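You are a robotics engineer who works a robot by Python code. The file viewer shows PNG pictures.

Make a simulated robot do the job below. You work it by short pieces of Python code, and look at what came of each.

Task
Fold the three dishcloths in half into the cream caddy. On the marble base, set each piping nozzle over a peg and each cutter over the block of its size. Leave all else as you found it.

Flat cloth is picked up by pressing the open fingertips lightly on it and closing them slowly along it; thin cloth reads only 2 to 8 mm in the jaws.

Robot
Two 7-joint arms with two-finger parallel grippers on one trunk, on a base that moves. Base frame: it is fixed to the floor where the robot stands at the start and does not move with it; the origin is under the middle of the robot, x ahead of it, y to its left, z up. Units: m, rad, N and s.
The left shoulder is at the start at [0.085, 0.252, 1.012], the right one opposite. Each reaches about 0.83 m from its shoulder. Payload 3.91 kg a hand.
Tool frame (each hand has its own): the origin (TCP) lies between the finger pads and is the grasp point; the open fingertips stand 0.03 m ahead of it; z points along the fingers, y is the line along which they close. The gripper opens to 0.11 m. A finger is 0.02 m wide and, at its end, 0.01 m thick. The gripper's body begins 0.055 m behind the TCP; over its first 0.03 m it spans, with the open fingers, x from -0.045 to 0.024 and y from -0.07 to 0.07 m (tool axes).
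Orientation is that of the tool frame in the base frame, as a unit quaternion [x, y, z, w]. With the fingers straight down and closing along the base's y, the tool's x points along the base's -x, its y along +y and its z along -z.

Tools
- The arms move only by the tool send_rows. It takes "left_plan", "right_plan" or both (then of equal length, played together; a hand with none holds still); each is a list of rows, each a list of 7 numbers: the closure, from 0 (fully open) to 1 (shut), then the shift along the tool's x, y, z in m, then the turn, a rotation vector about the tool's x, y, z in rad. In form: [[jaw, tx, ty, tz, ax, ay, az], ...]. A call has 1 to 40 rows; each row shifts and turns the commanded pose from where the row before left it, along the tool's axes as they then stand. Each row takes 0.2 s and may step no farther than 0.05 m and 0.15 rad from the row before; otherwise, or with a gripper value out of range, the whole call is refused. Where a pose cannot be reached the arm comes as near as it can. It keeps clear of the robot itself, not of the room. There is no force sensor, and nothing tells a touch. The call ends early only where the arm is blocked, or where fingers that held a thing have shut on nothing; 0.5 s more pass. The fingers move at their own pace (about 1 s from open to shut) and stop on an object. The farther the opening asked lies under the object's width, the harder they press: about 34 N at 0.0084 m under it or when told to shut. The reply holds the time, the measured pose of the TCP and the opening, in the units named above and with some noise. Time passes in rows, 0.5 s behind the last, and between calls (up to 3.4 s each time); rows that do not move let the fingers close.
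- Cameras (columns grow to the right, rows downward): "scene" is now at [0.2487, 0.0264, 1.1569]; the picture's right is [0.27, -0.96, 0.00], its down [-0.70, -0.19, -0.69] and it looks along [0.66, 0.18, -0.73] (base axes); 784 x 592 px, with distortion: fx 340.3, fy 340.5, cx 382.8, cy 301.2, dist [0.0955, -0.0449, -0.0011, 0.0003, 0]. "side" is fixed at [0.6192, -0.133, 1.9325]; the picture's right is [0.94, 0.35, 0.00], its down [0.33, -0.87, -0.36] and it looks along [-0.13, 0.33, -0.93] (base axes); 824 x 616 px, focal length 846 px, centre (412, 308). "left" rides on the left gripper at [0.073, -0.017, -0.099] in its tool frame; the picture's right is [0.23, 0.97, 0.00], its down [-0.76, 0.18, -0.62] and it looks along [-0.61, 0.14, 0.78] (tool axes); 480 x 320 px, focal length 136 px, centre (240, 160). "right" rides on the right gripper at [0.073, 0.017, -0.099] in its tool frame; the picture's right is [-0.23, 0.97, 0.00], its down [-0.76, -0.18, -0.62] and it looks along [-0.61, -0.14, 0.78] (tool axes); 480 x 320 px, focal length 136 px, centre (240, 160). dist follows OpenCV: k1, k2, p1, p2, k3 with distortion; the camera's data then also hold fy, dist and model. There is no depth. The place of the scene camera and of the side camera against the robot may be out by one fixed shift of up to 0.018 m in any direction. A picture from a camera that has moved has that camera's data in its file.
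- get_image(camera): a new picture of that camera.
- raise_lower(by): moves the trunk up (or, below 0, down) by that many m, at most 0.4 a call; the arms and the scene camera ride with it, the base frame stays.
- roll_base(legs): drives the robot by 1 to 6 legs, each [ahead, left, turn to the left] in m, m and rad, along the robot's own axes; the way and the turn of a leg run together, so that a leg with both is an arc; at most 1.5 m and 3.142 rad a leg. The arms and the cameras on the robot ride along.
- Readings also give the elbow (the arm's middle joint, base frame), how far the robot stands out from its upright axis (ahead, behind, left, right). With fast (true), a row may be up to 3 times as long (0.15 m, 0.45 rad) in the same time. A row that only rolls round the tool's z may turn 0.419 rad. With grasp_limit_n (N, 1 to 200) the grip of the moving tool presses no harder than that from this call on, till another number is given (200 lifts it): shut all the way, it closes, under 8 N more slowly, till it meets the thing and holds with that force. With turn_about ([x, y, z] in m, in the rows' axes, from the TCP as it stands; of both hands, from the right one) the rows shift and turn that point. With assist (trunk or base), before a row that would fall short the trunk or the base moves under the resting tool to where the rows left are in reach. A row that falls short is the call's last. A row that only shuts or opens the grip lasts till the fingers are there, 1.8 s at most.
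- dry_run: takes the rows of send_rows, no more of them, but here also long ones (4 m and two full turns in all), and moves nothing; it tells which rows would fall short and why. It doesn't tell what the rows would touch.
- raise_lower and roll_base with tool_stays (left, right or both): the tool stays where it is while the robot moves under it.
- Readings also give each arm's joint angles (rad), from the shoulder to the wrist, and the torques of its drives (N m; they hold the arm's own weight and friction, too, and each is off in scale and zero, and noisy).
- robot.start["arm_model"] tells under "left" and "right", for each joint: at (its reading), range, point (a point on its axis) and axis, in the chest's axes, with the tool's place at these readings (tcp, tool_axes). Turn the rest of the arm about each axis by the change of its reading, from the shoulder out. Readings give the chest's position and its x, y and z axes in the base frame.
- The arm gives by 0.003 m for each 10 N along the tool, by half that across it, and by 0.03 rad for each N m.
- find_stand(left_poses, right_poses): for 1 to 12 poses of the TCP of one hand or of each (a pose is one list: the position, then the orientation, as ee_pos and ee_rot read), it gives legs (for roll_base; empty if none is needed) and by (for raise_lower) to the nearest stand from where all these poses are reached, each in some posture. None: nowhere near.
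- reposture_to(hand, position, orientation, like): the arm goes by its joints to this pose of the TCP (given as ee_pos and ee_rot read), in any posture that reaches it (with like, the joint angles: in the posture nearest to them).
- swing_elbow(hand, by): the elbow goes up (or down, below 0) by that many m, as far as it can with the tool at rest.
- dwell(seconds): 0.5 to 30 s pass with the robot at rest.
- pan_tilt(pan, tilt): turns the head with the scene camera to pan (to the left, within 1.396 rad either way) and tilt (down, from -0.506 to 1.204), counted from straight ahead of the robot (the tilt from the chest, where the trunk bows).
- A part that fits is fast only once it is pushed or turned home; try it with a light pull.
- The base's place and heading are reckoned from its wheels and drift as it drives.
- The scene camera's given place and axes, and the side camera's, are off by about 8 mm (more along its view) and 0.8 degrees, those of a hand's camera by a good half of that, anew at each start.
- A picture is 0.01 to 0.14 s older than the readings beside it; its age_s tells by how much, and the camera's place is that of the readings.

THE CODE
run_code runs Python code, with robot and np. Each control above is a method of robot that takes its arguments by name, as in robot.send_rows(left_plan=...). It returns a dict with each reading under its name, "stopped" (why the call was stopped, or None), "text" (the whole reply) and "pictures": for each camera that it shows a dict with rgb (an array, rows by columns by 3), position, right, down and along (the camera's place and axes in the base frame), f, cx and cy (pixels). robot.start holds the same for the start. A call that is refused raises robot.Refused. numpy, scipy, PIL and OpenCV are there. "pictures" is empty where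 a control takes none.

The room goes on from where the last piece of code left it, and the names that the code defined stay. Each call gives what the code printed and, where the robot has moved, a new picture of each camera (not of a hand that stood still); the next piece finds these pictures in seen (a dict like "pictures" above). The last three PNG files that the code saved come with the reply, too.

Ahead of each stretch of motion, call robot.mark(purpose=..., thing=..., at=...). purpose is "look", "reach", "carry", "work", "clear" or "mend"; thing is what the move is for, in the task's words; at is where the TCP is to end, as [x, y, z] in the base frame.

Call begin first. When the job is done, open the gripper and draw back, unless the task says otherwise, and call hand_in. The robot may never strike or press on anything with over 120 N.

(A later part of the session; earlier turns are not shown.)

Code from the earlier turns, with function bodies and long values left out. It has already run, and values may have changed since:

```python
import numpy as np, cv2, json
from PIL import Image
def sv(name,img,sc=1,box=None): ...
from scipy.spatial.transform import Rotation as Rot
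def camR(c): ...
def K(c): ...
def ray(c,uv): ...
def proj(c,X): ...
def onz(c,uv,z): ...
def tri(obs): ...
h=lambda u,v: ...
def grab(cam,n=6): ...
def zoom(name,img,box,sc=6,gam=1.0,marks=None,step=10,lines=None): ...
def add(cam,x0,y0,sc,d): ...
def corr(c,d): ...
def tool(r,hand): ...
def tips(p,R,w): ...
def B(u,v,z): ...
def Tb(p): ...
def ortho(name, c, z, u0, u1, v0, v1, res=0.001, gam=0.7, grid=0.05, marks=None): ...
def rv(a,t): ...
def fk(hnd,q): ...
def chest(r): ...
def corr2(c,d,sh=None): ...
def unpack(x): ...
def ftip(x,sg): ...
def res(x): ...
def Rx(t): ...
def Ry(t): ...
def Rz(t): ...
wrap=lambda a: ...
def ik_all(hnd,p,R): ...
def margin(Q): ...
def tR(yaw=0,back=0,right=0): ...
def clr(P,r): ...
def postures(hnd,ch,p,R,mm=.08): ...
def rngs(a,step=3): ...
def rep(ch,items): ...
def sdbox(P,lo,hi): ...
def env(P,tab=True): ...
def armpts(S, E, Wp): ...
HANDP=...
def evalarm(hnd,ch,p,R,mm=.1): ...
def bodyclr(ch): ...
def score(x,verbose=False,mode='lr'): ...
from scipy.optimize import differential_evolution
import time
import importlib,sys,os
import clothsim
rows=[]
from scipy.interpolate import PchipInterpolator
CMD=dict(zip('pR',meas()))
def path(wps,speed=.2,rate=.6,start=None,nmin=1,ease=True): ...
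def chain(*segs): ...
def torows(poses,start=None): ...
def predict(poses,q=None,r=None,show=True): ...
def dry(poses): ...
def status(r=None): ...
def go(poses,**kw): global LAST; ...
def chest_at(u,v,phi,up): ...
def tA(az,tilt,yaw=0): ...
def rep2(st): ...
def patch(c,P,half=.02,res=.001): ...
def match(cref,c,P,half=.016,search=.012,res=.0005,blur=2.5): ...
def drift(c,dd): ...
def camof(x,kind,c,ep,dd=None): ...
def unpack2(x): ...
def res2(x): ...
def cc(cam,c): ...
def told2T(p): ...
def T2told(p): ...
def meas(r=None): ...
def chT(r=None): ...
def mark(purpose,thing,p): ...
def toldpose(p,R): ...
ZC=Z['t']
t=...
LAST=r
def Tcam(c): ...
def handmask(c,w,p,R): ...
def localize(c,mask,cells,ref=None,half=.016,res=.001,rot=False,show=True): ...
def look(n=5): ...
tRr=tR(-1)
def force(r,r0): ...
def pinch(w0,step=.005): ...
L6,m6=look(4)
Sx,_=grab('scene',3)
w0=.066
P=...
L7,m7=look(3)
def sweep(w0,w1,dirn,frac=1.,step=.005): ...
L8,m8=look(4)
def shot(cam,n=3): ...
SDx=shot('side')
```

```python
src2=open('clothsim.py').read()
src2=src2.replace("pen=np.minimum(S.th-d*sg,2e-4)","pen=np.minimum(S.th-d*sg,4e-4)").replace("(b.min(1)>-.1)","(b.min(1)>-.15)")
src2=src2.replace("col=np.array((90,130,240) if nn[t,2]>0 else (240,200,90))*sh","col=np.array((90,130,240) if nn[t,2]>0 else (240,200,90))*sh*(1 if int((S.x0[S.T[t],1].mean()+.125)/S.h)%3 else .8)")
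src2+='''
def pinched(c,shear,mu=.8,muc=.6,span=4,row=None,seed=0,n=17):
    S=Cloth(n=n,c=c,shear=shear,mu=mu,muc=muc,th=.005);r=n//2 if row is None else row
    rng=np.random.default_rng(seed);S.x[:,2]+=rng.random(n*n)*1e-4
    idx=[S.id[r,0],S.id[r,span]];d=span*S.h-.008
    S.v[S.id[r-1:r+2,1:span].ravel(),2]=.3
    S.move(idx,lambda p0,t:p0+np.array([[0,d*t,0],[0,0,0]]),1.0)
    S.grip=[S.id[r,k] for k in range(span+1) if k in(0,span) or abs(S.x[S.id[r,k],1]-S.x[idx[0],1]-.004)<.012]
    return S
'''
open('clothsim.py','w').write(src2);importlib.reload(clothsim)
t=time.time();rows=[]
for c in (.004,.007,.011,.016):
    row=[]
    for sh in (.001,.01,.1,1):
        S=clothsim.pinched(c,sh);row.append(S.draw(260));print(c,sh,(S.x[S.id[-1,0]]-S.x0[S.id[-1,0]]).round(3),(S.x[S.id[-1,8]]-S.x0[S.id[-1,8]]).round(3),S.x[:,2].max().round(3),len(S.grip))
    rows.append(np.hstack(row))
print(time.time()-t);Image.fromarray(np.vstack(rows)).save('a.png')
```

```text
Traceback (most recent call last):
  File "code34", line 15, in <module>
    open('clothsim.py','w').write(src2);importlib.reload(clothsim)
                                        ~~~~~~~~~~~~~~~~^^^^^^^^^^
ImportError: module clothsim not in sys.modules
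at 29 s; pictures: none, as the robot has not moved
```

```python
import types
def loadsim():
    m=types.ModuleType('cs');exec(open('clothsim.py').read(),m.__dict__);return m
clothsim=loadsim()
t=time.time();rows=[]
for c in (.004,.007,.011,.016):
    row=[]
    for sh in (.001,.01,.1,1):
        S=clothsim.pinched(c,sh);row.append(S.draw(260));print(c,sh,(S.x[S.id[-1,0]]-S.x0[S.id[-1,0]]).round(3),(S.x[S.id[-1,8]]-S.x0[S.id[-1,8]]).round(3),S.x[:,2].max().round(3),len(S.grip))
    rows.append(np.hstack(row))
print(time.time()-t);Image.fromarray(np.vstack(rows)).save('a.png')
```

```text
0.004 0.001 [-0.019  0.004  0.   ] [-0. -0.  0.] 0.015 3
0.004 0.01 [-0.013  0.001  0.   ] [-0. -0.  0.] 0.016 4
0.004 0.1 [-0.009  0.009  0.   ] [ 0. -0.  0.] 0.03 5
0.004 1 [-0.004  0.025  0.   ] [0. 0. 0.] 0.016 5
0.007 0.001 [-0.019  0.005  0.   ] [-0. -0.  0.] 0.015 4
0.007 0.01 [-0.015  0.001  0.   ] [-0. -0.  0.] 0.016 4
0.007 0.1 [-0.008  0.013  0.   ] [ 0. -0.  0.] 0.03 5
0.007 1 [-0.004  0.025  0.   ] [0. 0. 0.] 0.016 5
0.011 0.001 [-0.02   0.004  0.   ] [-0. -0.  0.] 0.016 4
0.011 0.01 [-0.015  0.002  0.   ] [-0. -0.  0.] 0.017 3
0.011 0.1 [-0.012  0.006  0.   ] [ 0. -0.  0.] 0.031 5
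0.011 1 [-0.005  0.02   0.   ] [0. 0. 0.] 0.016 5
0.016 0.001 [-0.02   0.005  0.   ] [-0. -0.  0.] 0.02 3
0.016 0.01 [-0.015  0.002  0.   ] [-0. -0.  0.] 0.03 5
0.016 0.1 [-0.014  0.002  0.   ] [ 0. -0.  0.] 0.031 5
0.016 1 [-0.02  -0.002  0.   ] [-0.004 -0.003  0.   ] 0.021 4
11.881500244140625
at 29 s; pictures: a.png
```

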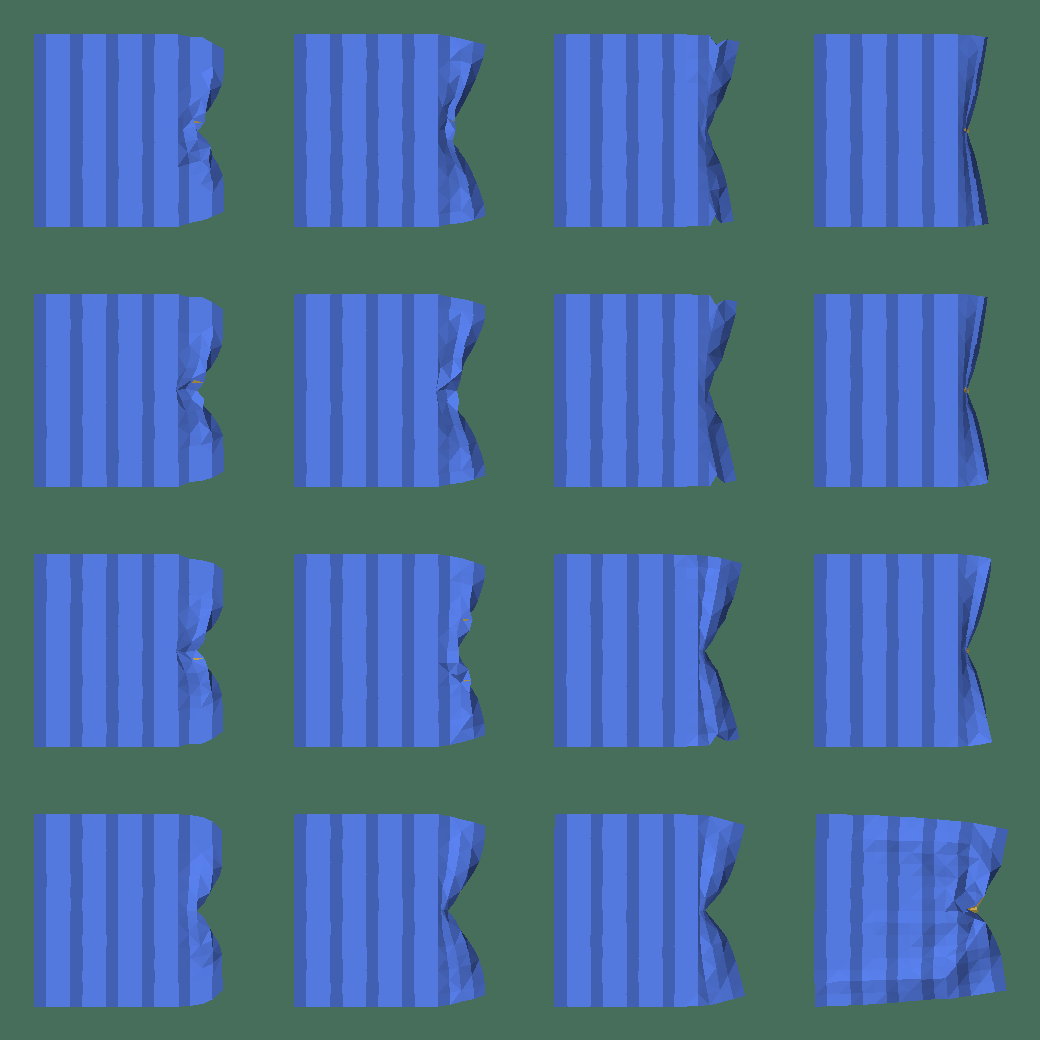

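```python
import copy
def cont(S0,H,th,end,T=2.4):
    S=copy.deepcopy(S0);c0=S.x[[S.grip[0],S.grip[-1]]].mean(0);D=end-c0[1]
    def f(p0,t):
        s_=clothsim.sm(t);a=np.pi*s_;Rr=Rx(-np.radians(th)*min(1,s_*1.6))
        return (p0-c0)@Rr.T+c0+np.array([0,D*(1-np.cos(a))/2,H*max(np.sin(a),0)**.7+.012*s_])
    S.move(S.grip,f,T);S.move([],None,.5);return S
t=time.time();rows=[]
for c,sh in ((.008,.02),(.012,.3),(.016,.05),(.016,1)):
    S0=clothsim.pinched(c,sh);row=[]
    for H,th in((.03,0),(.03,60),(.055,60),(.08,60),(.11,60)):
        row.append(cont(S0,H,th,.065).draw(220))
    rows.append(np.hstack(row))
print(time.time()-t);Image.fromarray(np.vstack(rows)).save('a.png')
```

```text
81.49809575080872
at 29 s; pictures: a.png
```

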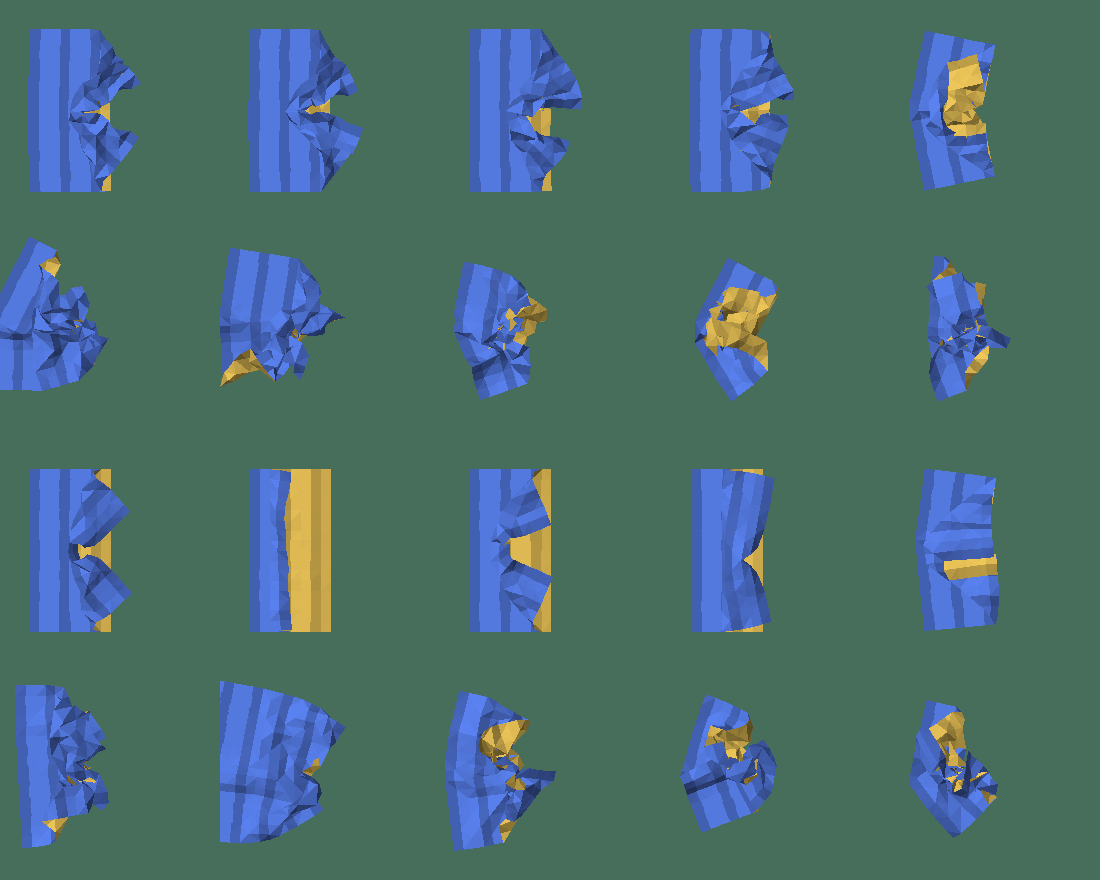

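```python
def line(S,idx,d,H,T=2.,rot=None):
    def f(p0,t):
        s_=clothsim.sm(t);a=np.pi*s_;return p0+np.array(d)*(1-np.cos(a))/2+np.array([0,0,H*max(np.sin(a),0)**.7])
    S.move(idx,f,T);S.move([],None,.3)
t=time.time();rows=[]
for c,sh in ((.008,.02),(.012,.05),(.016,.05)):
    row=[]
    for H in (.035,.07):
        S=clothsim.Cloth(c=c,shear=sh,mu=.8,muc=.6,th=.005)
        i=S.id[-2,1];line(S,[i],S.x0[S.id[-2,-2]]-S.x[i]+[0,0,.012],H);row.append(S.draw(220))
        i=S.id[1,1];line(S,[i],S.x0[S.id[1,-2]]-S.x[i]+[0,0,.012],H);row.append(S.draw(220))
    # carry of a neatly folded cloth by the middle of its short end
    S=clothsim.Cloth(c=c,shear=sh,mu=.8,muc=.6,th=.005);m=S.x[:,1]<-1e-6;S.x[m,1]*=-1;S.x[m,2]=.006;S.x[S.id[:,8],2]=.003;S.move([],None,.3)
    idx=[S.id[-2,4],S.id[-2,12]]
    S.move(idx,lambda p0,t:p0+clothsim.sm(t)*np.array([-.15,0,.25]),1.6);S.move(idx,lambda p0,t:p0,.5)
    row.append(S.draw(220,view=np.array([[0,0,1.],[0,1,0],[-1,0,0]]),cen=(0,.06,.13)))
    S.move(idx,lambda p0,t:p0+clothsim.sm(t)*np.array([.22,0,-.24]),2.);S.move([],None,.4);row.append(S.draw(220,cen=(.07,.06,0)))
    rows.append(np.hstack(row))
print(time.time()-t);Image.fromarray(np.vstack(rows)).save('a.png')
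```

```text
60.10171985626221
at 29 s; pictures: a.png
```

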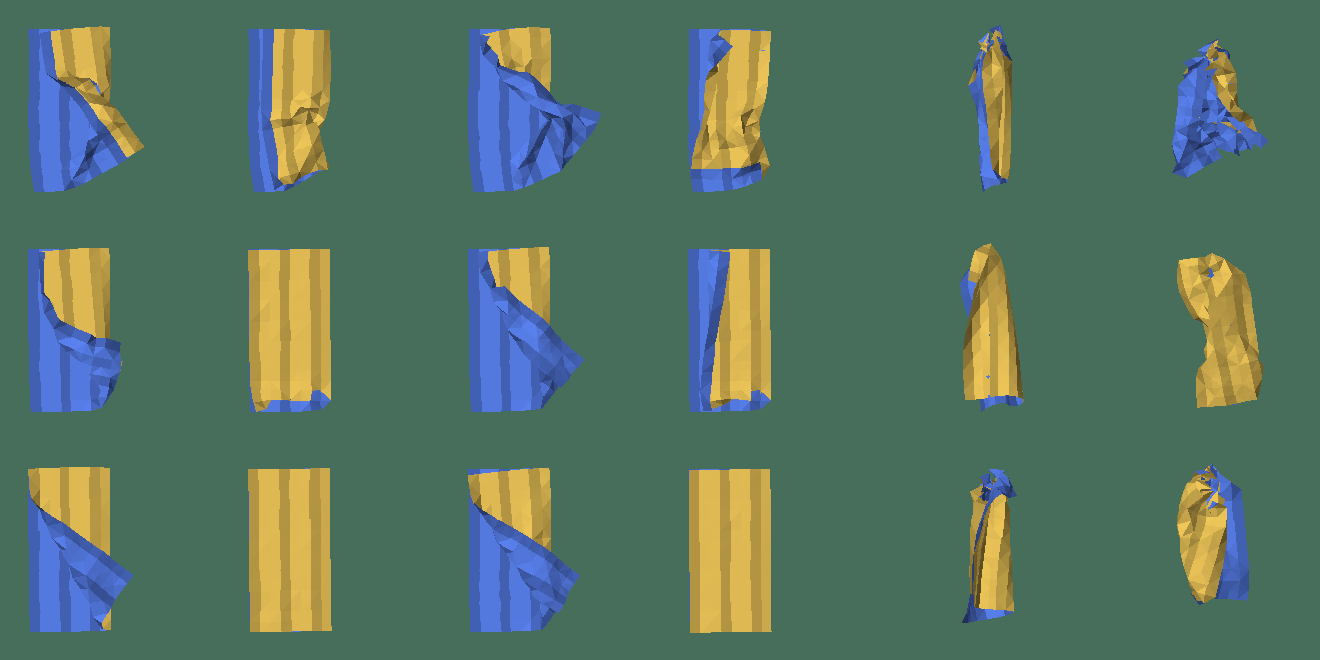

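```python
def basepose(r=None):
    x,y,h=(r or LAST)['robot x, y, heading'];return np.array([x,y,0]),Rz(h)
def rows_from(p,R,poses,jaw=0):
    rows=[]
    for p2,R2 in poses:
        rows.append([jaw,*map(float,R.T@(p2-p)),*map(float,Rot.from_matrix(R.T@R2).as_rotvec())]);p,R=p2,R2
    return rows
bp,bR=basepose();pr,Rr=tool(LAST,'right');pr=bR.T@(pr-bp);Rr=bR.T@Rr;print(pr,LAST['right_joint angles'])
zt=np.array([0,.85,-.527]);zt/=np.linalg.norm(zt)
for sx in (-1,1):
  xt=np.array([sx,0,0.]);Rt=np.c_[xt,np.cross(zt,xt),zt]
  for z in (1.05,.95,.87,.80):
    poses=[(np.array([.33,-.3,1.05]),Rr),(np.array([.33,-.05,z]),Rt)]+[(np.array([x,-.05,z]),Rt) for x in np.arange(.32,-.05,-.01)]
    t=robot.dry_run(right_plan=rows_from(pr,Rr,poses,1))['text'];i=t.find('(');print(sx,z,t[:45],t[i:i+150])
```

```text
[ 0.19343618 -0.43529106  1.2323    ] [1.47, 1.894, -0.461, 2.299, -0.944, 2.0, -2.52]
-1 1.05 right hand would fall short: row 8, 9, 10, 11 (row 8: joint 4 at its end (1 is at the shoulder); short by 0.007 m and 0.0 rad; the last pose is in reach with the trunk moved by -0.35 m; with assis
-1 0.95 right hand would fall short: row 14, 15, 16,  (row 14: joint 4 at its end (1 is at the shoulder); short by 0.012 m and 0.0 rad; the last pose is in reach with the trunk moved by -0.4 m; with assis
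-1 0.87 right hand would fall short: row 21, 22, 23,  (row 21: the arm would meet the robot's body; short by 0.011 m and 0.0 rad; no clear posture reaches the last pose from here; it does with the base 0.
-1 0.8 right hand would fall short: row 23, 24, 25,  (row 23: the arm would meet the robot's body; short by 0.009 m and 0.0 rad; no clear posture reaches the last pose from here; it does with the base 0.
1 1.05 right hand would fall short: row 8, 9, 10, 11 (row 8: joint 4 at its end (1 is at the shoulder); short by 0.007 m and 0.0 rad; the last pose is in reach with the trunk moved by -0.35 m; with assis
1 0.95 right hand would fall short: row 14, 15, 16,  (row 14: joint 4 at its end (1 is at the shoulder); short by 0.012 m and 0.0 rad; the last pose is in reach with the trunk moved by -0.4 m; with assis
1 0.87 right hand would fall short: row 27, 28, 29,  (row 27: the arm would meet the robot's body; short by 0.011 m and 0.0 rad; no clear posture reaches the last pose from here; it does with the base 0.
1 0.8 right hand would fall short: row 29, 30, 31,  (row 29: the arm would meet the robot's body; short by 0.006 m and 0.0 rad; no clear posture reaches the last pose from here; it does with the base 0.
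at 29 s; pictures: scene, side
```

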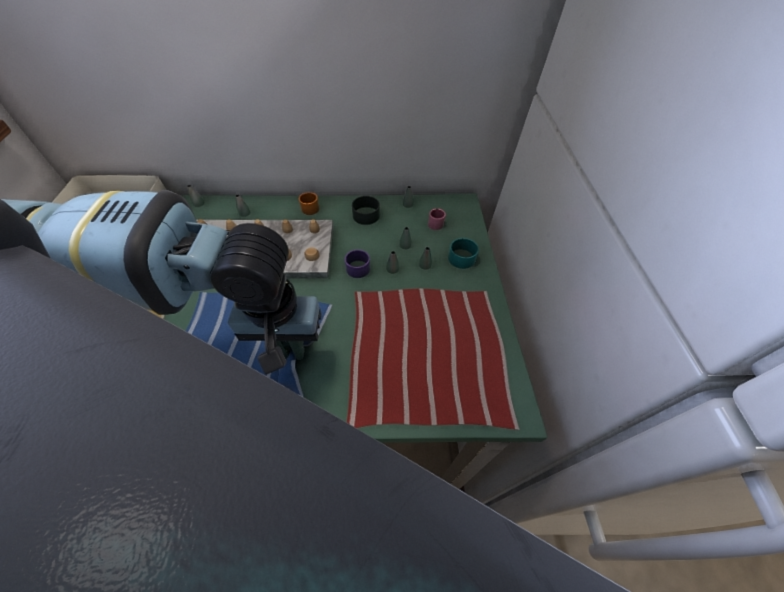

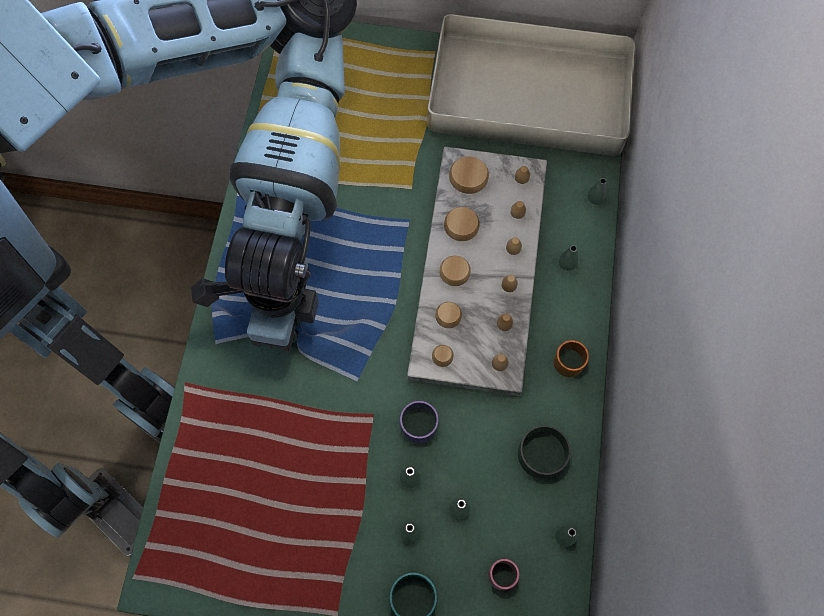

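```python
fb=PchipInterpolator([0,.1,.2,.242],[.612,.5096,.29,.12]);fx=PchipInterpolator([0,.1,.2,.242],[.0691,.0519,.0140,-.005]);fz=PchipInterpolator([0,.1,.2,.242],[1.024,1.1174,1.2237,1.27])
def chest_at(u,v,phi,up):
    Rb=Rz(np.radians(phi)); return np.array([u,v,0])+Rb@np.array([float(fx(up)),0,float(fz(up))]),Rb@Ry(float(fb(up)))
def bodyclr(ch):
    cp,cR=ch;pts=np.array([[x,y,z] for x in(.125,) for y in(-.175,.175) for z in np.linspace(-.5,.09,31)]+[[x,y,z] for x in(-.11,.11) for y in(-.31,.31) for z in(-.08,.08)]+[[-.13,.175,0]])
    return env(pts@cR.T+cp).min()
def score(x,verbose=False,mode='lr'):
    u0,v0,phi,up,lb,lr,rb,rr,lr2,rr2=x;ch=chest_at(u0,v0,phi,up);sc=[bodyclr(ch)+.01];inf=[]
    vs,ve=(.58,.475) if mode=='lr' else (.465,.57)
    for hnd,p,R in [('left',(.56,vs,.975),tR(0,lb,lr)),('left',(.56,ve,.89),tR(0,lb,lr2)),('right',(.735,vs,.975),tR(0,rb,rr)),('right',(.735,ve,.89),tR(0,rb,rr2))]:
        e=evalarm(hnd,ch,p,R)
        if e is None:
            S=ch[0]+ch[1]@np.array([.02,.252 if hnd=='left' else -.252,0]);sc.append(-.1-max(0,np.linalg.norm(np.array(p)-.19*R[:,2]-S)-.64));continue
        c=np.minimum(e['ce'],e['cs']+.015)
        if hnd=='left': c=np.where((e['ps']<1.6)&(e['ps']>-1),c,-.05)
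        i=c.argmax();sc+=[c[i],e['ch']+.01,(e['Q'][0,3]-.4)*.1]
        inf.append((hnd,round(np.degrees(e['ps'][i])),e['E'][i].round(3).tolist(),float(round(e['ce'][i],3)),float(round(e['cs'][i],3)),float(round(e['ch'],3)),e['Q'][i].round(2).tolist(),rngs(np.degrees(e['ps'][(e['ce']>.005)&(e['cs']>0)]))))
    if verbose: print(np.round(x,3).tolist(),'min',round(min(sc),3),'body',round(sc[0],3),*inf,sep='\n  ')
    return -min(sc)
for mode,b2 in(('lr',20),('rl',45)):
    de=differential_evolution(score,[(-.05,.2),(.05,.35),(0,45),(0.1,.24),(0,25),(0,45),(0,35),(0,45),(0,b2),(0,b2)],args=(False,mode),maxiter=70,popsize=12,seed=1,polish=False,tol=1e-4)
    print(mode);score(de.x,True,mode)
```

```text
lr
[0.085, 0.154, 35.205, 0.134, 16.341, 44.985, 15.564, 44.668, 10.528, 10.935]
  min
  0.031
  body
  0.033
  ('left', 51, [0.239, 0.538, 0.976], 0.032, 0.018, 0.021, [1.44, -0.02, -0.84, 1.43, -0.11, -1.9, -0.11], '33..57,141..162')
  ('left', 54, [0.232, 0.538, 0.966], 0.037, 0.02, 0.097, [1.41, 0.0, -0.92, 1.41, 0.5, -1.78, 0.3], '33..63,138..159')
  ('right', 96, [0.553, 0.173, 1.123], 0.074, 0.028, 0.021, [1.96, 0.1, -1.58, 0.71, 1.5, -0.7, 1.36], '6..147')
  ('right', 93, [0.559, 0.16, 1.1], 0.074, 0.033, 0.043, [1.89, 0.14, -1.55, 0.77, 1.26, -1.22, 1.32], '3..147')
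rl
[0.089, 0.159, 33.467, 0.142, 24.417, 2.495, 29.023, 5.552, 25.494, 44.226]
  min
  0.035
  body
  0.035
  ('left', 42, [0.242, 0.535, 0.969], 0.038, 0.02, 0.087, [1.36, -0.01, -0.69, 1.61, 0.51, -1.87, 0.28], '39..51,150..162')
  ('left', 42, [0.2, 0.549, 0.932], 0.035, 0.032, 0.033, [1.22, 0.1, -0.74, 1.52, 0.12, -1.66, 0.01], '18..57')
  ('right', 96, [0.562, 0.151, 1.141], 0.115, 0.032, 0.06, [1.97, 0.14, -1.54, 0.95, 1.04, -1.41, 1.47], '18..153')
  ('right', 93, [0.537, 0.171, 1.07], 0.059, 0.022, 0.06, [1.76, 0.05, -1.56, 0.76, 0.83, -0.61, 1.86], '18..147')
at 29 s; pictures: none, as the robot has not moved
```

```python
mark('mend','blue dishcloth',(.371,.073,.91))
p0=CMD['p'].copy()
P=[(p0+[0,-w/2,.003],tRr,w) for w in (.016,.028,.04,.052,.064)]
P+=path([(P[-1][0]+[0,0,.028],tRr,.064)],start=P[-1],speed=.08)
go(P)
L9,m9=look(3);SDx=shot('side')
zoom('a.png',L9['rgb'],(100,0,480,220),4,.6)
ortho('b.png',SDx,ZC,.22,.54,-.02,.34,.0004)
```

```text
t 30.4 stopped None p [0.3719 0.0739 0.9073] err mm [ 0.9 -0.1 -0.2] rot err [-0.004 -0.002 -0.001] w 0.0637
  q [1.169, 1.126, -1.243, 2.33, 1.152, -1.541, 1.663] tau [10.21, 5.86, 6.73, 2.91, 0.08, -0.1, 0.08] E [0.375 0.386 1.118] chest [-0.0234, -0.0131, 1.2239] base [-0.0361, -0.0084, -0.309]
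at 30 s; pictures: scene, left, side, a.png, b.png
```

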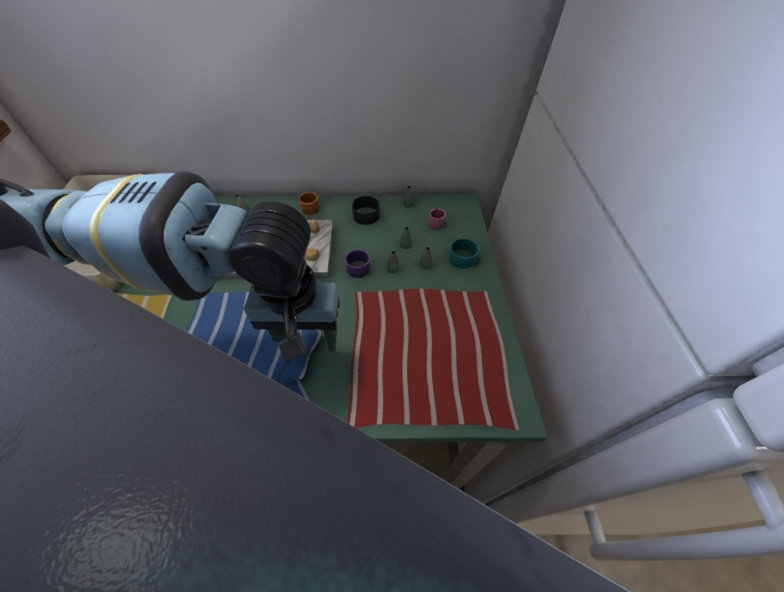

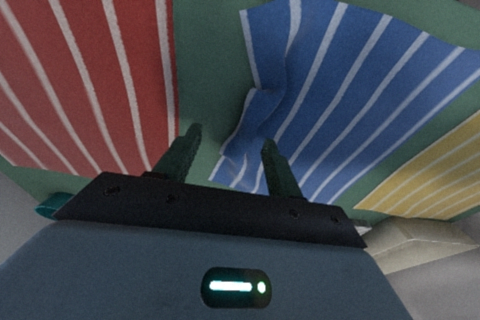

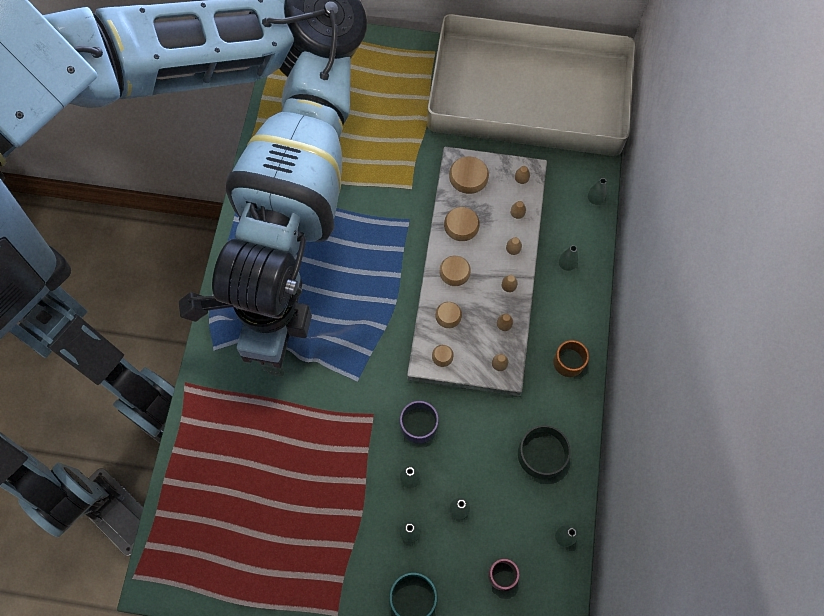

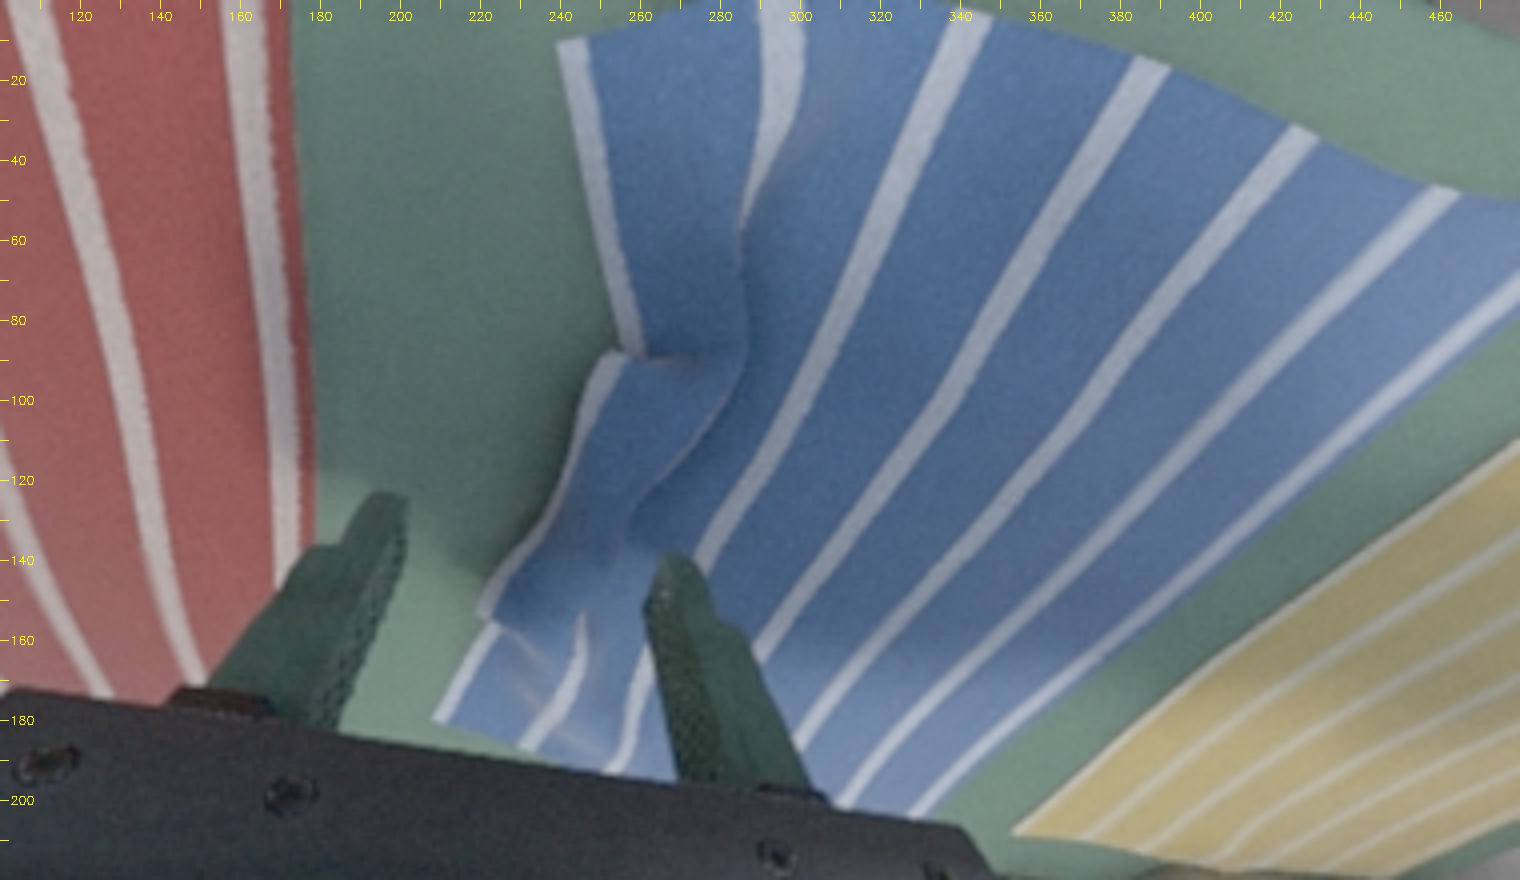

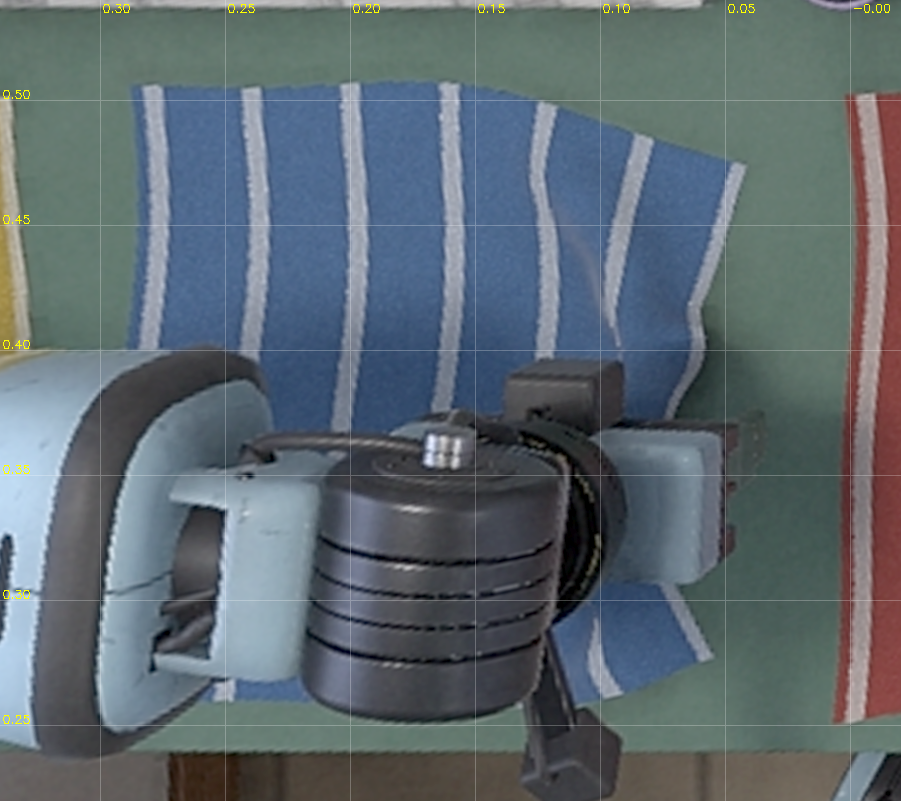

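```python
def simB(c,sh,rowi=2,span=2,tilt=25,over=0.):
    S=clothsim.Cloth(c=c,shear=sh,mu=.8,muc=.6,th=.003);n=S.n;ims=[];h=S.h
    rows_=[rowi,rowi+1,n-2-rowi,n-1-rowi];idx=[S.id[r,8+k] for r in rows_ for k in range(-span,span+1)];ks=np.array([k for r in rows_ for k in range(-span,span+1)])
    def f(p0,t):
        a=t*np.arccos(.003/h/span*1.5);o=p0.copy();o[:,1]=ks*h*np.cos(a);o[:,2]=(span-abs(ks))*h*np.sin(a);return o
    S.move(idx,f,1.);ims.append(S.draw());Lh=.125-span*h
    c0=np.zeros(3)
    def g(p0,t):
        s_=clothsim.sm(t);return p0@Rx(np.radians(tilt)*s_).T+np.array([0,0,(Lh+.03)*s_])
    S.move(idx,g,1.4);S.move(idx,lambda p0,t:p0,.5)
    ims.append(S.draw(view=np.array([[0,0,1.],[1,0,0],[0,1,0]]),cen=(0,0,.06)));ims.append(S.draw(view=np.array([[0,0,1.],[0,1,0],[-1,0,0]]),cen=(0,0,.06)))
    S.move(idx,lambda p0,t:p0+np.array([0,0,-.025*clothsim.sm(t)]),.5)
    def l(p0,t):
        s_=clothsim.sm(t);return p0+np.array([0,-(Lh+over)*s_,-(Lh-.007)*(s_**1.15)])
    S.move(idx,l,1.8);ims.append(S.draw(cen=(0,-.06,0)));S.move([],None,.5);ims.append(S.draw(cen=(0,-.06,0)));return np.hstack(ims)
t=time.time();Image.fromarray(np.vstack([simB(.006,.01),simB(.011,.03),simB(.011,.03,1,3),simB(.016,.05,2,3)])).save('a.png');print(time.time()-t)
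SDx=shot('side',4)
ortho('b.png',SDx,.903,.47,.83,.38,.68,.0004,grid=.02)
```

```text
25.002903699874878
at 30 s; pictures: a.png, b.png
```

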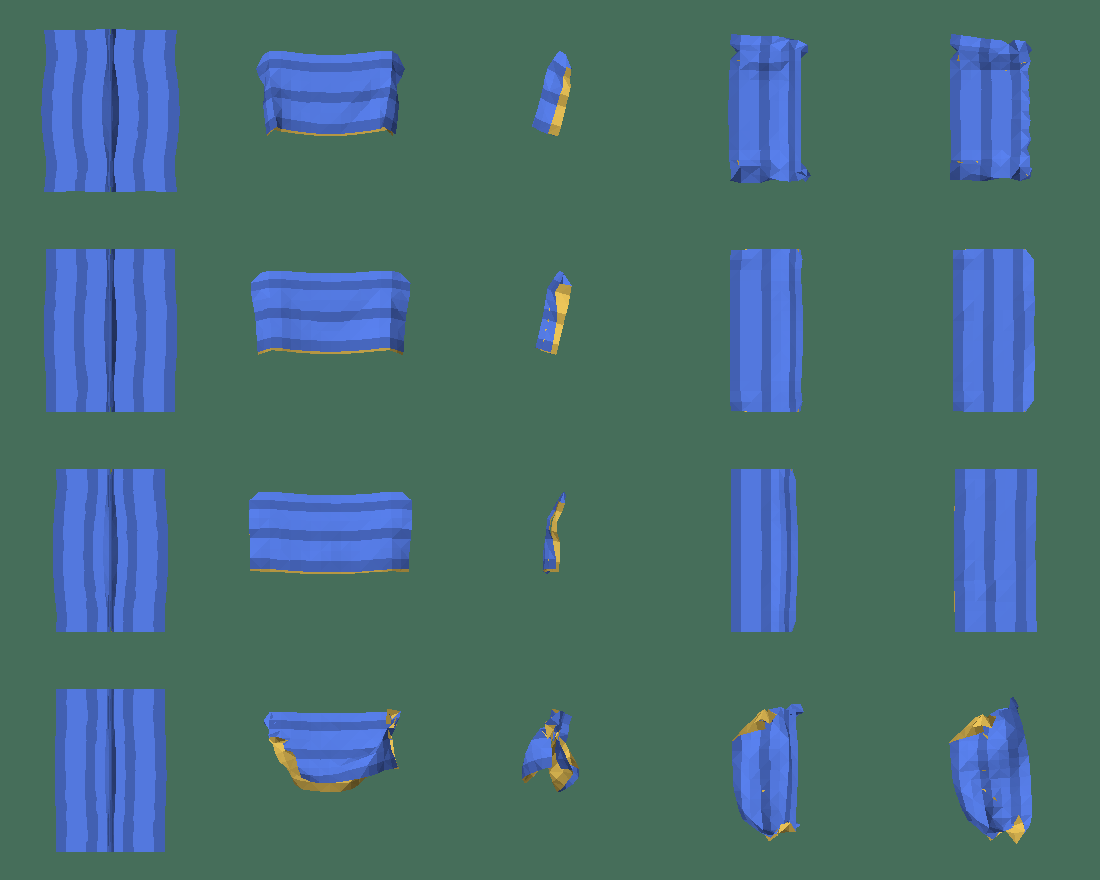

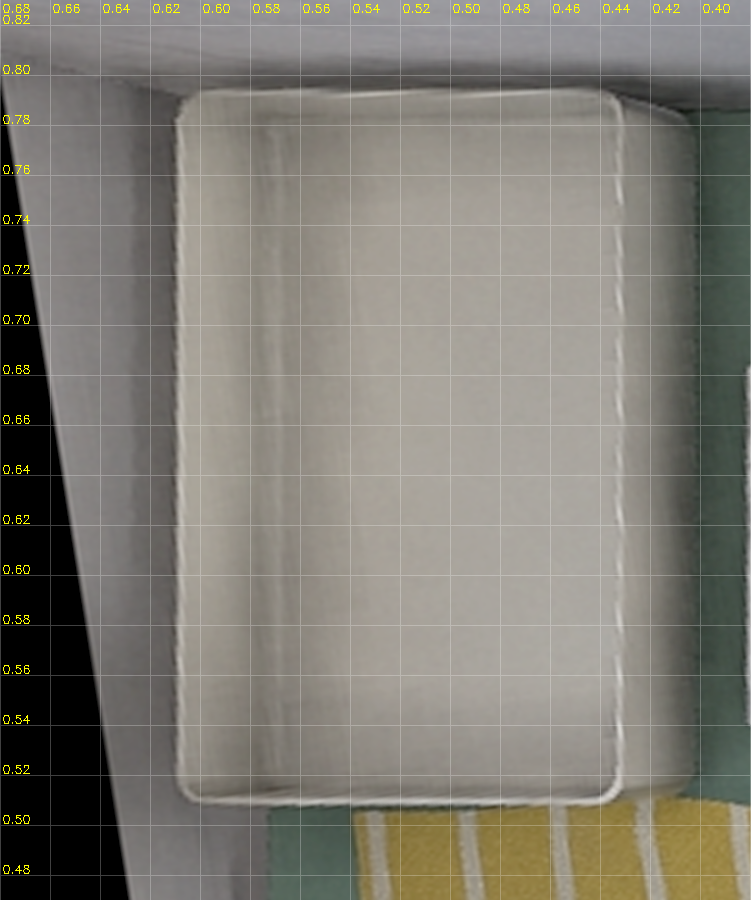

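```python
def tip(p,R): return np.array(p,float)-.03*R[:,2]
def window(hnd,ch,p,R,ce=.02,cs=.0,mm=.12):
    e=evalarm(hnd,ch,p,R,mm)
    if e is None: return np.zeros(0),None
    ok=(e['ce']>ce)&(e['cs']>cs)&(e['Q'][:,1]<1.45)&(e['ps']>-.6)
    return np.unique(np.round(np.degrees(e['ps'][ok]))),e
def layposes(lb,rb,r0,r1):
    return [('left',(.55,.585,.955),tR(0,lb,r0)),('left',(.55,.495,.867),tR(0,lb,r1)),('right',(.745,.585,.955),tR(0,rb,r0)),('right',(.745,.495,.867),tR(0,rb,r1))]
res_=[]
for up in (.14,.17,.2):
  for phi in (20,25,30,35,40):
    for v0 in (.1,.125,.15,.175,.2,.225):
        u0=.2
        while bodyclr(chest_at(u0,v0,phi,up))<.025 and u0>-.1: u0-=.005
        ch=chest_at(u0,v0,phi,up);ws=[];q4=[]
        for hnd,p,R in layposes(12,20,42,27):
            w,e=window(hnd,ch,tip(p,R),R);ws.append(w);q4.append(e['Q'][0,3] if e else 0)
        wl=np.intersect1d(ws[0],ws[1]);wl=wl[wl<120]
        if min(q4)>.6 and len(wl): res_.append((len(wl),up,phi,round(u0,3),v0,rngs(ws[0]),rngs(ws[1]),rngs(np.intersect1d(ws[2],ws[3])),np.round(q4,2).tolist()))
for x in sorted(res_,key=lambda x:-x[0])[:25]: print(x)
```

```text
(16, 0.14, 40, 0.075, 0.125, '45..72,93..102,108..159', '51..144', '-6..141', [1.24, 1.24, 0.75, 1.0])
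(15, 0.17, 40, 0.075, 0.15, '48..72,81..96,108..144', '60..123', '-15..138', [1.18, 1.14, 0.8, 1.0])
(1, 0.17, 35, 0.085, 0.15, '30..36,138..156', '36..69,114..150', '9..141', [1.37, 1.33, 0.6, 0.88])
at 30 s; pictures: none, as the robot has not moved
```

```python
res_=[]
for up in (.14,.17,.2):
  for phi in (36,39,42,45,48):
    for v0 in (.1,.12,.14,.16,.18):
        u0=.2
        while bodyclr(chest_at(u0,v0,phi,up))<.025 and u0>-.1: u0-=.005
        ch=chest_at(u0,v0,phi,up);q4=[];wc=[];bc=[];nn=[]
        for hnd,p,R in layposes(12,22,42,27):
            e=evalarm(hnd,ch,tip(p,R),R,.08)
            if e is None: q4.append(0);wc.append(-1);bc.append(-1);nn.append(0);continue
            m=(e['Q'][:,1]<1.45)&(e['ps']>.4)&(e['ps']<2.6)
            if not m.any(): q4.append(0);wc.append(-1);bc.append(-1);nn.append(0);continue
            q4.append(e['Q'][0,3]);wc.append(e['ce'][m&(e['ps']>.8)].min());bc.append(e['cs'][m].max());nn.append(e['Q'][m,1].max())
        if min(q4)>.55 and min(wc[:2])>0: res_.append((up,phi,round(u0,3),v0,'wall',np.round(wc[:2],3).tolist(),'chest',np.round(bc[:2],3).tolist(),'q2',np.round(nn[:2],2).tolist(),'q4',np.round(q4,2).tolist()))
for x in res_: print(*x)
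```

```text
0.14 39 0.075 0.12 wall [0.011, 0.024] chest [0.027, 0.019] q2 [0.09, 0.01] q4 [1.27, 1.26, 0.68, 0.97]
0.14 42 0.07 0.1 wall [0.043, 0.055] chest [0.018, 0.011] q2 [0.01, -0.05] q4 [1.13, 1.13, 0.61, 0.93]
0.14 42 0.07 0.12 wall [0.03, 0.043] chest [0.015, 0.007] q2 [-0.01, -0.08] q4 [1.15, 1.15, 0.8, 1.05]
0.14 42 0.07 0.14 wall [0.017, 0.031] chest [0.012, 0.004] q2 [-0.04, -0.11] q4 [1.17, 1.16, 0.95, 1.15]
0.14 42 0.07 0.16 wall [0.006, 0.021] chest [0.009, 0.0] q2 [-0.06, -0.14] q4 [1.19, 1.16, 1.06, 1.24]
0.14 45 0.065 0.1 wall [0.065, 0.076] chest [0.005, -0.001] q2 [-0.1, -0.16] q4 [1.0, 1.01, 0.75, 1.01]
0.14 45 0.065 0.12 wall [0.051, 0.064] chest [0.003, -0.004] q2 [-0.12, -0.18] q4 [1.03, 1.03, 0.9, 1.12]
0.14 45 0.065 0.14 wall [0.038, 0.052] chest [0.0, -0.007] q2 [-0.14, -0.21] q4 [1.05, 1.04, 1.03, 1.21]
0.14 45 0.065 0.16 wall [0.026, 0.041] chest [-0.002, -0.011] q2 [-0.16, -0.24] q4 [1.07, 1.05, 1.14, 1.3]
0.14 45 0.065 0.18 wall [0.015, 0.031] chest [-0.006, -0.015] q2 [-0.19, -0.27] q4 [1.08, 1.05, 1.23, 1.38]
0.14 48 0.06 0.1 wall [0.091, 0.101] chest [-0.008, -0.014] q2 [-0.22, -0.27] q4 [0.85, 0.86, 0.85, 1.08]
0.14 48 0.06 0.12 wall [0.076, 0.088] chest [-0.01, -0.017] q2 [-0.23, -0.29] q4 [0.88, 0.89, 0.99, 1.18]
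0.14 48 0.06 0.14 wall [0.062, 0.076] chest [-0.012, -0.019] q2 [-0.25, -0.32] q4 [0.91, 0.9, 1.1, 1.27]
0.17 39 0.075 0.14 wall [0.021, 0.035] chest [0.021, 0.012] q2 [0.04, -0.05] q4 [1.2, 1.17, 0.69, 0.94]
0.17 39 0.075 0.16 wall [0.009, 0.025] chest [0.018, 0.008] q2 [0.01, -0.08] q4 [1.22, 1.17, 0.86, 1.05]
0.17 42 0.07 0.12 wall [0.053, 0.067] chest [0.012, 0.004] q2 [-0.04, -0.12] q4 [1.06, 1.04, 0.62, 0.9]
0.17 42 0.07 0.14 wall [0.04, 0.055] chest [0.01, 0.001] q2 [-0.06, -0.14] q4 [1.08, 1.05, 0.81, 1.02]
0.17 42 0.07 0.16 wall [0.028, 0.045] chest [0.007, -0.003] q2 [-0.09, -0.17] q4 [1.1, 1.06, 0.95, 1.12]
0.17 42 0.07 0.18 wall [0.016, 0.035] chest [0.003, -0.007] q2 [-0.12, -0.21] q4 [1.12, 1.06, 1.06, 1.21]
0.17 45 0.065 0.12 wall [0.076, 0.09] chest [-0.001, -0.009] q2 [-0.15, -0.22] q4 [0.93, 0.9, 0.75, 0.98]
0.17 45 0.065 0.14 wall [0.063, 0.078] chest [-0.003, -0.011] q2 [-0.17, -0.25] q4 [0.95, 0.92, 0.9, 1.09]
0.17 45 0.065 0.16 wall [0.05, 0.067] chest [-0.005, -0.014] q2 [-0.19, -0.27] q4 [0.98, 0.93, 1.03, 1.18]
0.17 45 0.065 0.18 wall [0.038, 0.057] chest [-0.008, -0.018] q2 [-0.22, -0.3] q4 [0.99, 0.93, 1.13, 1.27]
0.2 39 0.075 0.16 wall [0.027, 0.053] chest [0.015, 0.004] q2 [-0.02, -0.12] q4 [1.11, 1.05, 0.67, 0.88]
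0.2 39 0.075 0.18 wall [0.015, 0.043] chest [0.011, 0.0] q2 [-0.05, -0.15] q4 [1.13, 1.05, 0.83, 1.0]
0.2 42 0.07 0.14 wall [0.062, 0.086] chest [0.005, -0.005] q2 [-0.1, -0.19] q4 [0.97, 0.91, 0.6, 0.84]
0.2 42 0.07 0.16 wall [0.049, 0.075] chest [0.003, -0.008] q2 [-0.12, -0.22] q4 [0.99, 0.92, 0.78, 0.96]
0.2 42 0.07 0.18 wall [0.036, 0.065] chest [-0.0, -0.011] q2 [-0.15, -0.25] q4 [1.01, 0.92, 0.92, 1.07]
at 30 s; pictures: none, as the robot has not moved
```

```python
def pickposes(nm):
    if nm=='blue': return [('left',(.283,.172,.88),tR(0)),('right',(.478,.163,.88),tR(0))]
    if nm=='yellow': return [('left',(.28,.465,.88),tR(0)),('right',(.475,.46,.88),tR(0))]
    if nm=='red': return [('left',(.378,-.028,.88),tR(-90)),('right',(.378,-.223,.88),tR(-90))]
def handchest(ch,p,R): return sdbox((np.array(p)+HANDP@R.T-ch[0])@ch[1],[-.125,-.175,-.5],[.125,.175,.09]).min()
for nm,us_,vs_,ph_ in (('blue',(-.16,-.12,-.08,-.04,0),(-.05,0,.05,.1,.15),(10,20,30,39)),('yellow',(-.2,-.16,-.12,-.08,-.04),(.1,.14,.18,.22,.26),(25,32,39,46,53)),('red',(-.16,-.12,-.08,-.04,0),(-.05,0,.05,.1,.15),(-30,-20,-10,0,10))):
    res_=[]
    for u0 in us_:
      for v0 in vs_:
        for phi in ph_:
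            ch=chest_at(u0,v0,phi,.2)
            if bodyclr(ch)<.03: continue
            ws=[];q4=[];wc=[];ww=[]
            for hnd,p,R in pickposes(nm):
                w1,e=window(hnd,ch,p,R,.025,.01);w2,e2=window(hnd,ch,np.array(p)+[0,0,.08],R,.025,.01);w=np.intersect1d(w1,w2)
                ws.append(w);q4.append(e['Q'][0,3] if e else 0)
                wc.append(min(e['ce'].min(),e2['ce'].min()) if e and e2 else -1)
            if min(map(len,ws))>0 and min(q4)>.7: res_.append((min(map(len,ws)),u0,v0,phi,rngs(ws[0]),rngs(ws[1]),np.round(q4,2).tolist(),'worst',np.round(wc,3).tolist(),'hand-chest %.2f'%handchest(ch,*pickposes(nm)[0][1:])))
    print(nm)
    for x in sorted(res_,key=lambda x:-x[0])[:10]: print('  ',*x)
```

```text
blue
   27 -0.08 -0.05 30 69..147 45..141 [1.63, 0.95] worst [0.141, 0.061] hand-chest 0.24
   27 -0.08 0.1 10 72..150 48..144 [1.82, 1.01] worst [0.093, 0.112] hand-chest 0.18
   26 -0.08 0 20 72..147 42..141 [1.78, 0.87] worst [0.131, 0.084] hand-chest 0.21
   26 -0.04 -0.05 30 72..147 54..144 [1.8, 1.14] worst [0.139, 0.057] hand-chest 0.20
   26 -0.04 0 20 72..147 54..144 [1.94, 1.1] worst [0.116, 0.077] hand-chest 0.17
   26 -0.04 0.1 10 75..150 57..144 [1.95, 1.23] worst [0.084, 0.096] hand-chest 0.15
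   25 -0.12 0.05 20 69..141 39..141 [1.56, 0.87] worst [0.136, 0.123] hand-chest 0.23
   25 -0.08 0.05 20 72..144 51..141 [1.73, 1.12] worst [0.118, 0.099] hand-chest 0.19
   25 -0.04 0 30 72..144 60..141 [1.78, 1.36] worst [0.134, 0.089] hand-chest 0.18
   25 -0.04 0.05 20 75..147 60..144 [1.89, 1.31] worst [0.103, 0.098] hand-chest 0.16
yellow
   24 -0.04 0.1 53 60..129 45..138 [1.25, 1.03] worst [0.039, 0.103] hand-chest 0.31
   9 -0.04 0.1 46 63..63,126..147 30..141 [1.41, 0.76] worst [0.009, 0.103] hand-chest 0.30
   1 -0.08 0.14 46 132..132 36..138 [1.26, 0.87] worst [0.003, 0.103] hand-chest 0.30
   1 -0.04 0.14 46 144..144 48..138 [1.47, 1.05] worst [-0.022, 0.103] hand-chest 0.27
   1 -0.04 0.14 53 63..63 54..135 [1.32, 1.25] worst [0.007, 0.097] hand-chest 0.28
red
   3 -0.16 0.1 -20 54..144 30..36 [1.16, 0.77] worst [0.108, -0.009] hand-chest 0.39
at 30 s; pictures: none, as the robot has not moved
```

```python
def scan(poses,us_,vs_,ph_,ups=(.2,),thr=.02,top=12,lift=.06):
    res_=[]
    for up in ups:
     for u0 in us_:
      for v0 in vs_:
        for phi in ph_:
            ch=chest_at(u0,v0,phi,up)
            if bodyclr(ch)<.03: continue
            ws=[];q4=[];wc=[]
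            for hnd,p,R in poses[::-1]:
                w1,e=window(hnd,ch,p,R,thr,.005,.08)
                if len(w1)==0: break
                w2,e2=window(hnd,ch,np.array(p)+[0,0,lift],R,thr,.005,.08);w=np.intersect1d(w1,w2)
                if len(w)==0: break
                ws.append(w);q4.append(e['Q'][0,3]);m=(e['ps']>0)&(e['Q'][:,1]<1.57);m2=(e2['ps']>0)&(e2['Q'][:,1]<1.57);wc.append(min(e['ce'][m].min(),e2['ce'][m2].min()))
            if len(ws)==2 and min(q4)>.55: res_.append((min(map(len,ws)),up,round(u0,3),round(v0,3),phi,'L',rngs(ws[1]),'R',rngs(ws[0]),np.round(q4[::-1],2).tolist(),'worst',np.round(wc[::-1],3).tolist()))
    for x in sorted(res_,key=lambda x:-x[0])[:top]: print('  ',*x)
print('red');scan([('left',(.378,-.028,.88),tR(-90)),('right',(.378,-.217,.88),tR(-90))],np.arange(-.2,.01,.04),np.arange(0,.31,.04),(-45,-36,-28,-20,-12,-4,4))
print('yellow');scan(pickposes('yellow'),np.arange(-.08,.05,.02),np.arange(.04,.17,.02),(46,50,54,58,62))
```

```text
red
   36 0.2 -0.12 0.2 -28 L 42..147 R 0..144 [1.1, 0.57] worst [0.104, 0.044]
   35 0.2 -0.04 0.28 -36 L 45..147 R -6..141 [1.16, 0.69] worst [0.091, 0.053]
   34 0.2 -0.08 0.2 -28 L 51..150 R 27..141 [1.25, 0.97] worst [0.085, 0.021]
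   33 0.2 -0.12 0.16 -28 L 51..147 R 12..144 [1.29, 0.71] worst [0.085, 0.027]
   33 0.2 -0.04 0.24 -36 L 54..150 R 9..144 [1.37, 0.87] worst [0.085, 0.042]
   32 0.2 -0.16 0.16 -20 L 45..138 R -12..141 [0.85, 0.66] worst [0.145, 0.027]
   32 0.2 0.0 0.24 -36 L 57..150 R 42..141 [1.46, 1.14] worst [0.083, 0.026]
   31 0.2 -0.08 0.2 -36 L 54..144 R 30..144 [1.44, 0.61] worst [0.084, 0.045]
   31 0.2 -0.08 0.24 -28 L 45..135 R -12..141 [1.03, 0.85] worst [0.109, 0.039]
   31 0.2 -0.04 0.2 -36 L 57..147 R 33..144 [1.54, 0.99] worst [0.084, 0.024]
   31 0.2 0.0 0.28 -45 L 57..147 R 21..144 [1.46, 0.63] worst [0.085, 0.053]
   31 0.2 0.0 0.28 -36 L 51..141 R 30..141 [1.26, 1.02] worst [0.085, 0.044]
yellow
   35 0.2 -0.02 0.04 54 L 48..150 R -6..141 [1.18, 0.68] worst [0.087, 0.103]
   34 0.2 -0.06 0.1 46 L 51..150 R 0..144 [1.3, 0.64] worst [0.022, 0.103]
   34 0.2 -0.04 0.08 50 L 51..150 R -3..141 [1.28, 0.77] worst [0.044, 0.103]
   34 0.2 0.0 0.04 54 L 51..150 R 0..144 [1.29, 0.78] worst [0.075, 0.103]
   34 0.2 0.02 0.04 58 L 51..150 R 30..141 [1.29, 1.0] worst [0.084, 0.103]
   33 0.2 -0.06 0.08 50 L 48..144 R -9..141 [1.16, 0.65] worst [0.058, 0.103]
   33 0.2 -0.02 0.06 54 L 51..147 R -6..0,6..141 [1.24, 0.87] worst [0.068, 0.103]
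   33 0.2 -0.02 0.08 50 L 54..150 R 3..144 [1.38, 0.87] worst [0.033, 0.103]
   33 0.2 0.0 0.04 58 L 48..144 R 24..141 [1.19, 0.94] worst [0.089, 0.103]
   33 0.2 0.0 0.06 54 L 54..150 R 24..141 [1.34, 0.94] worst [0.057, 0.103]
   33 0.2 0.02 0.06 58 L 54..150 R 39..141 [1.35, 1.13] worst [0.065, 0.091]
   33 0.2 0.04 0.04 58 L 54..150 R 36..141 [1.39, 1.06] worst [0.074, 0.095]
at 30 s; pictures: none, as the robot has not moved
```

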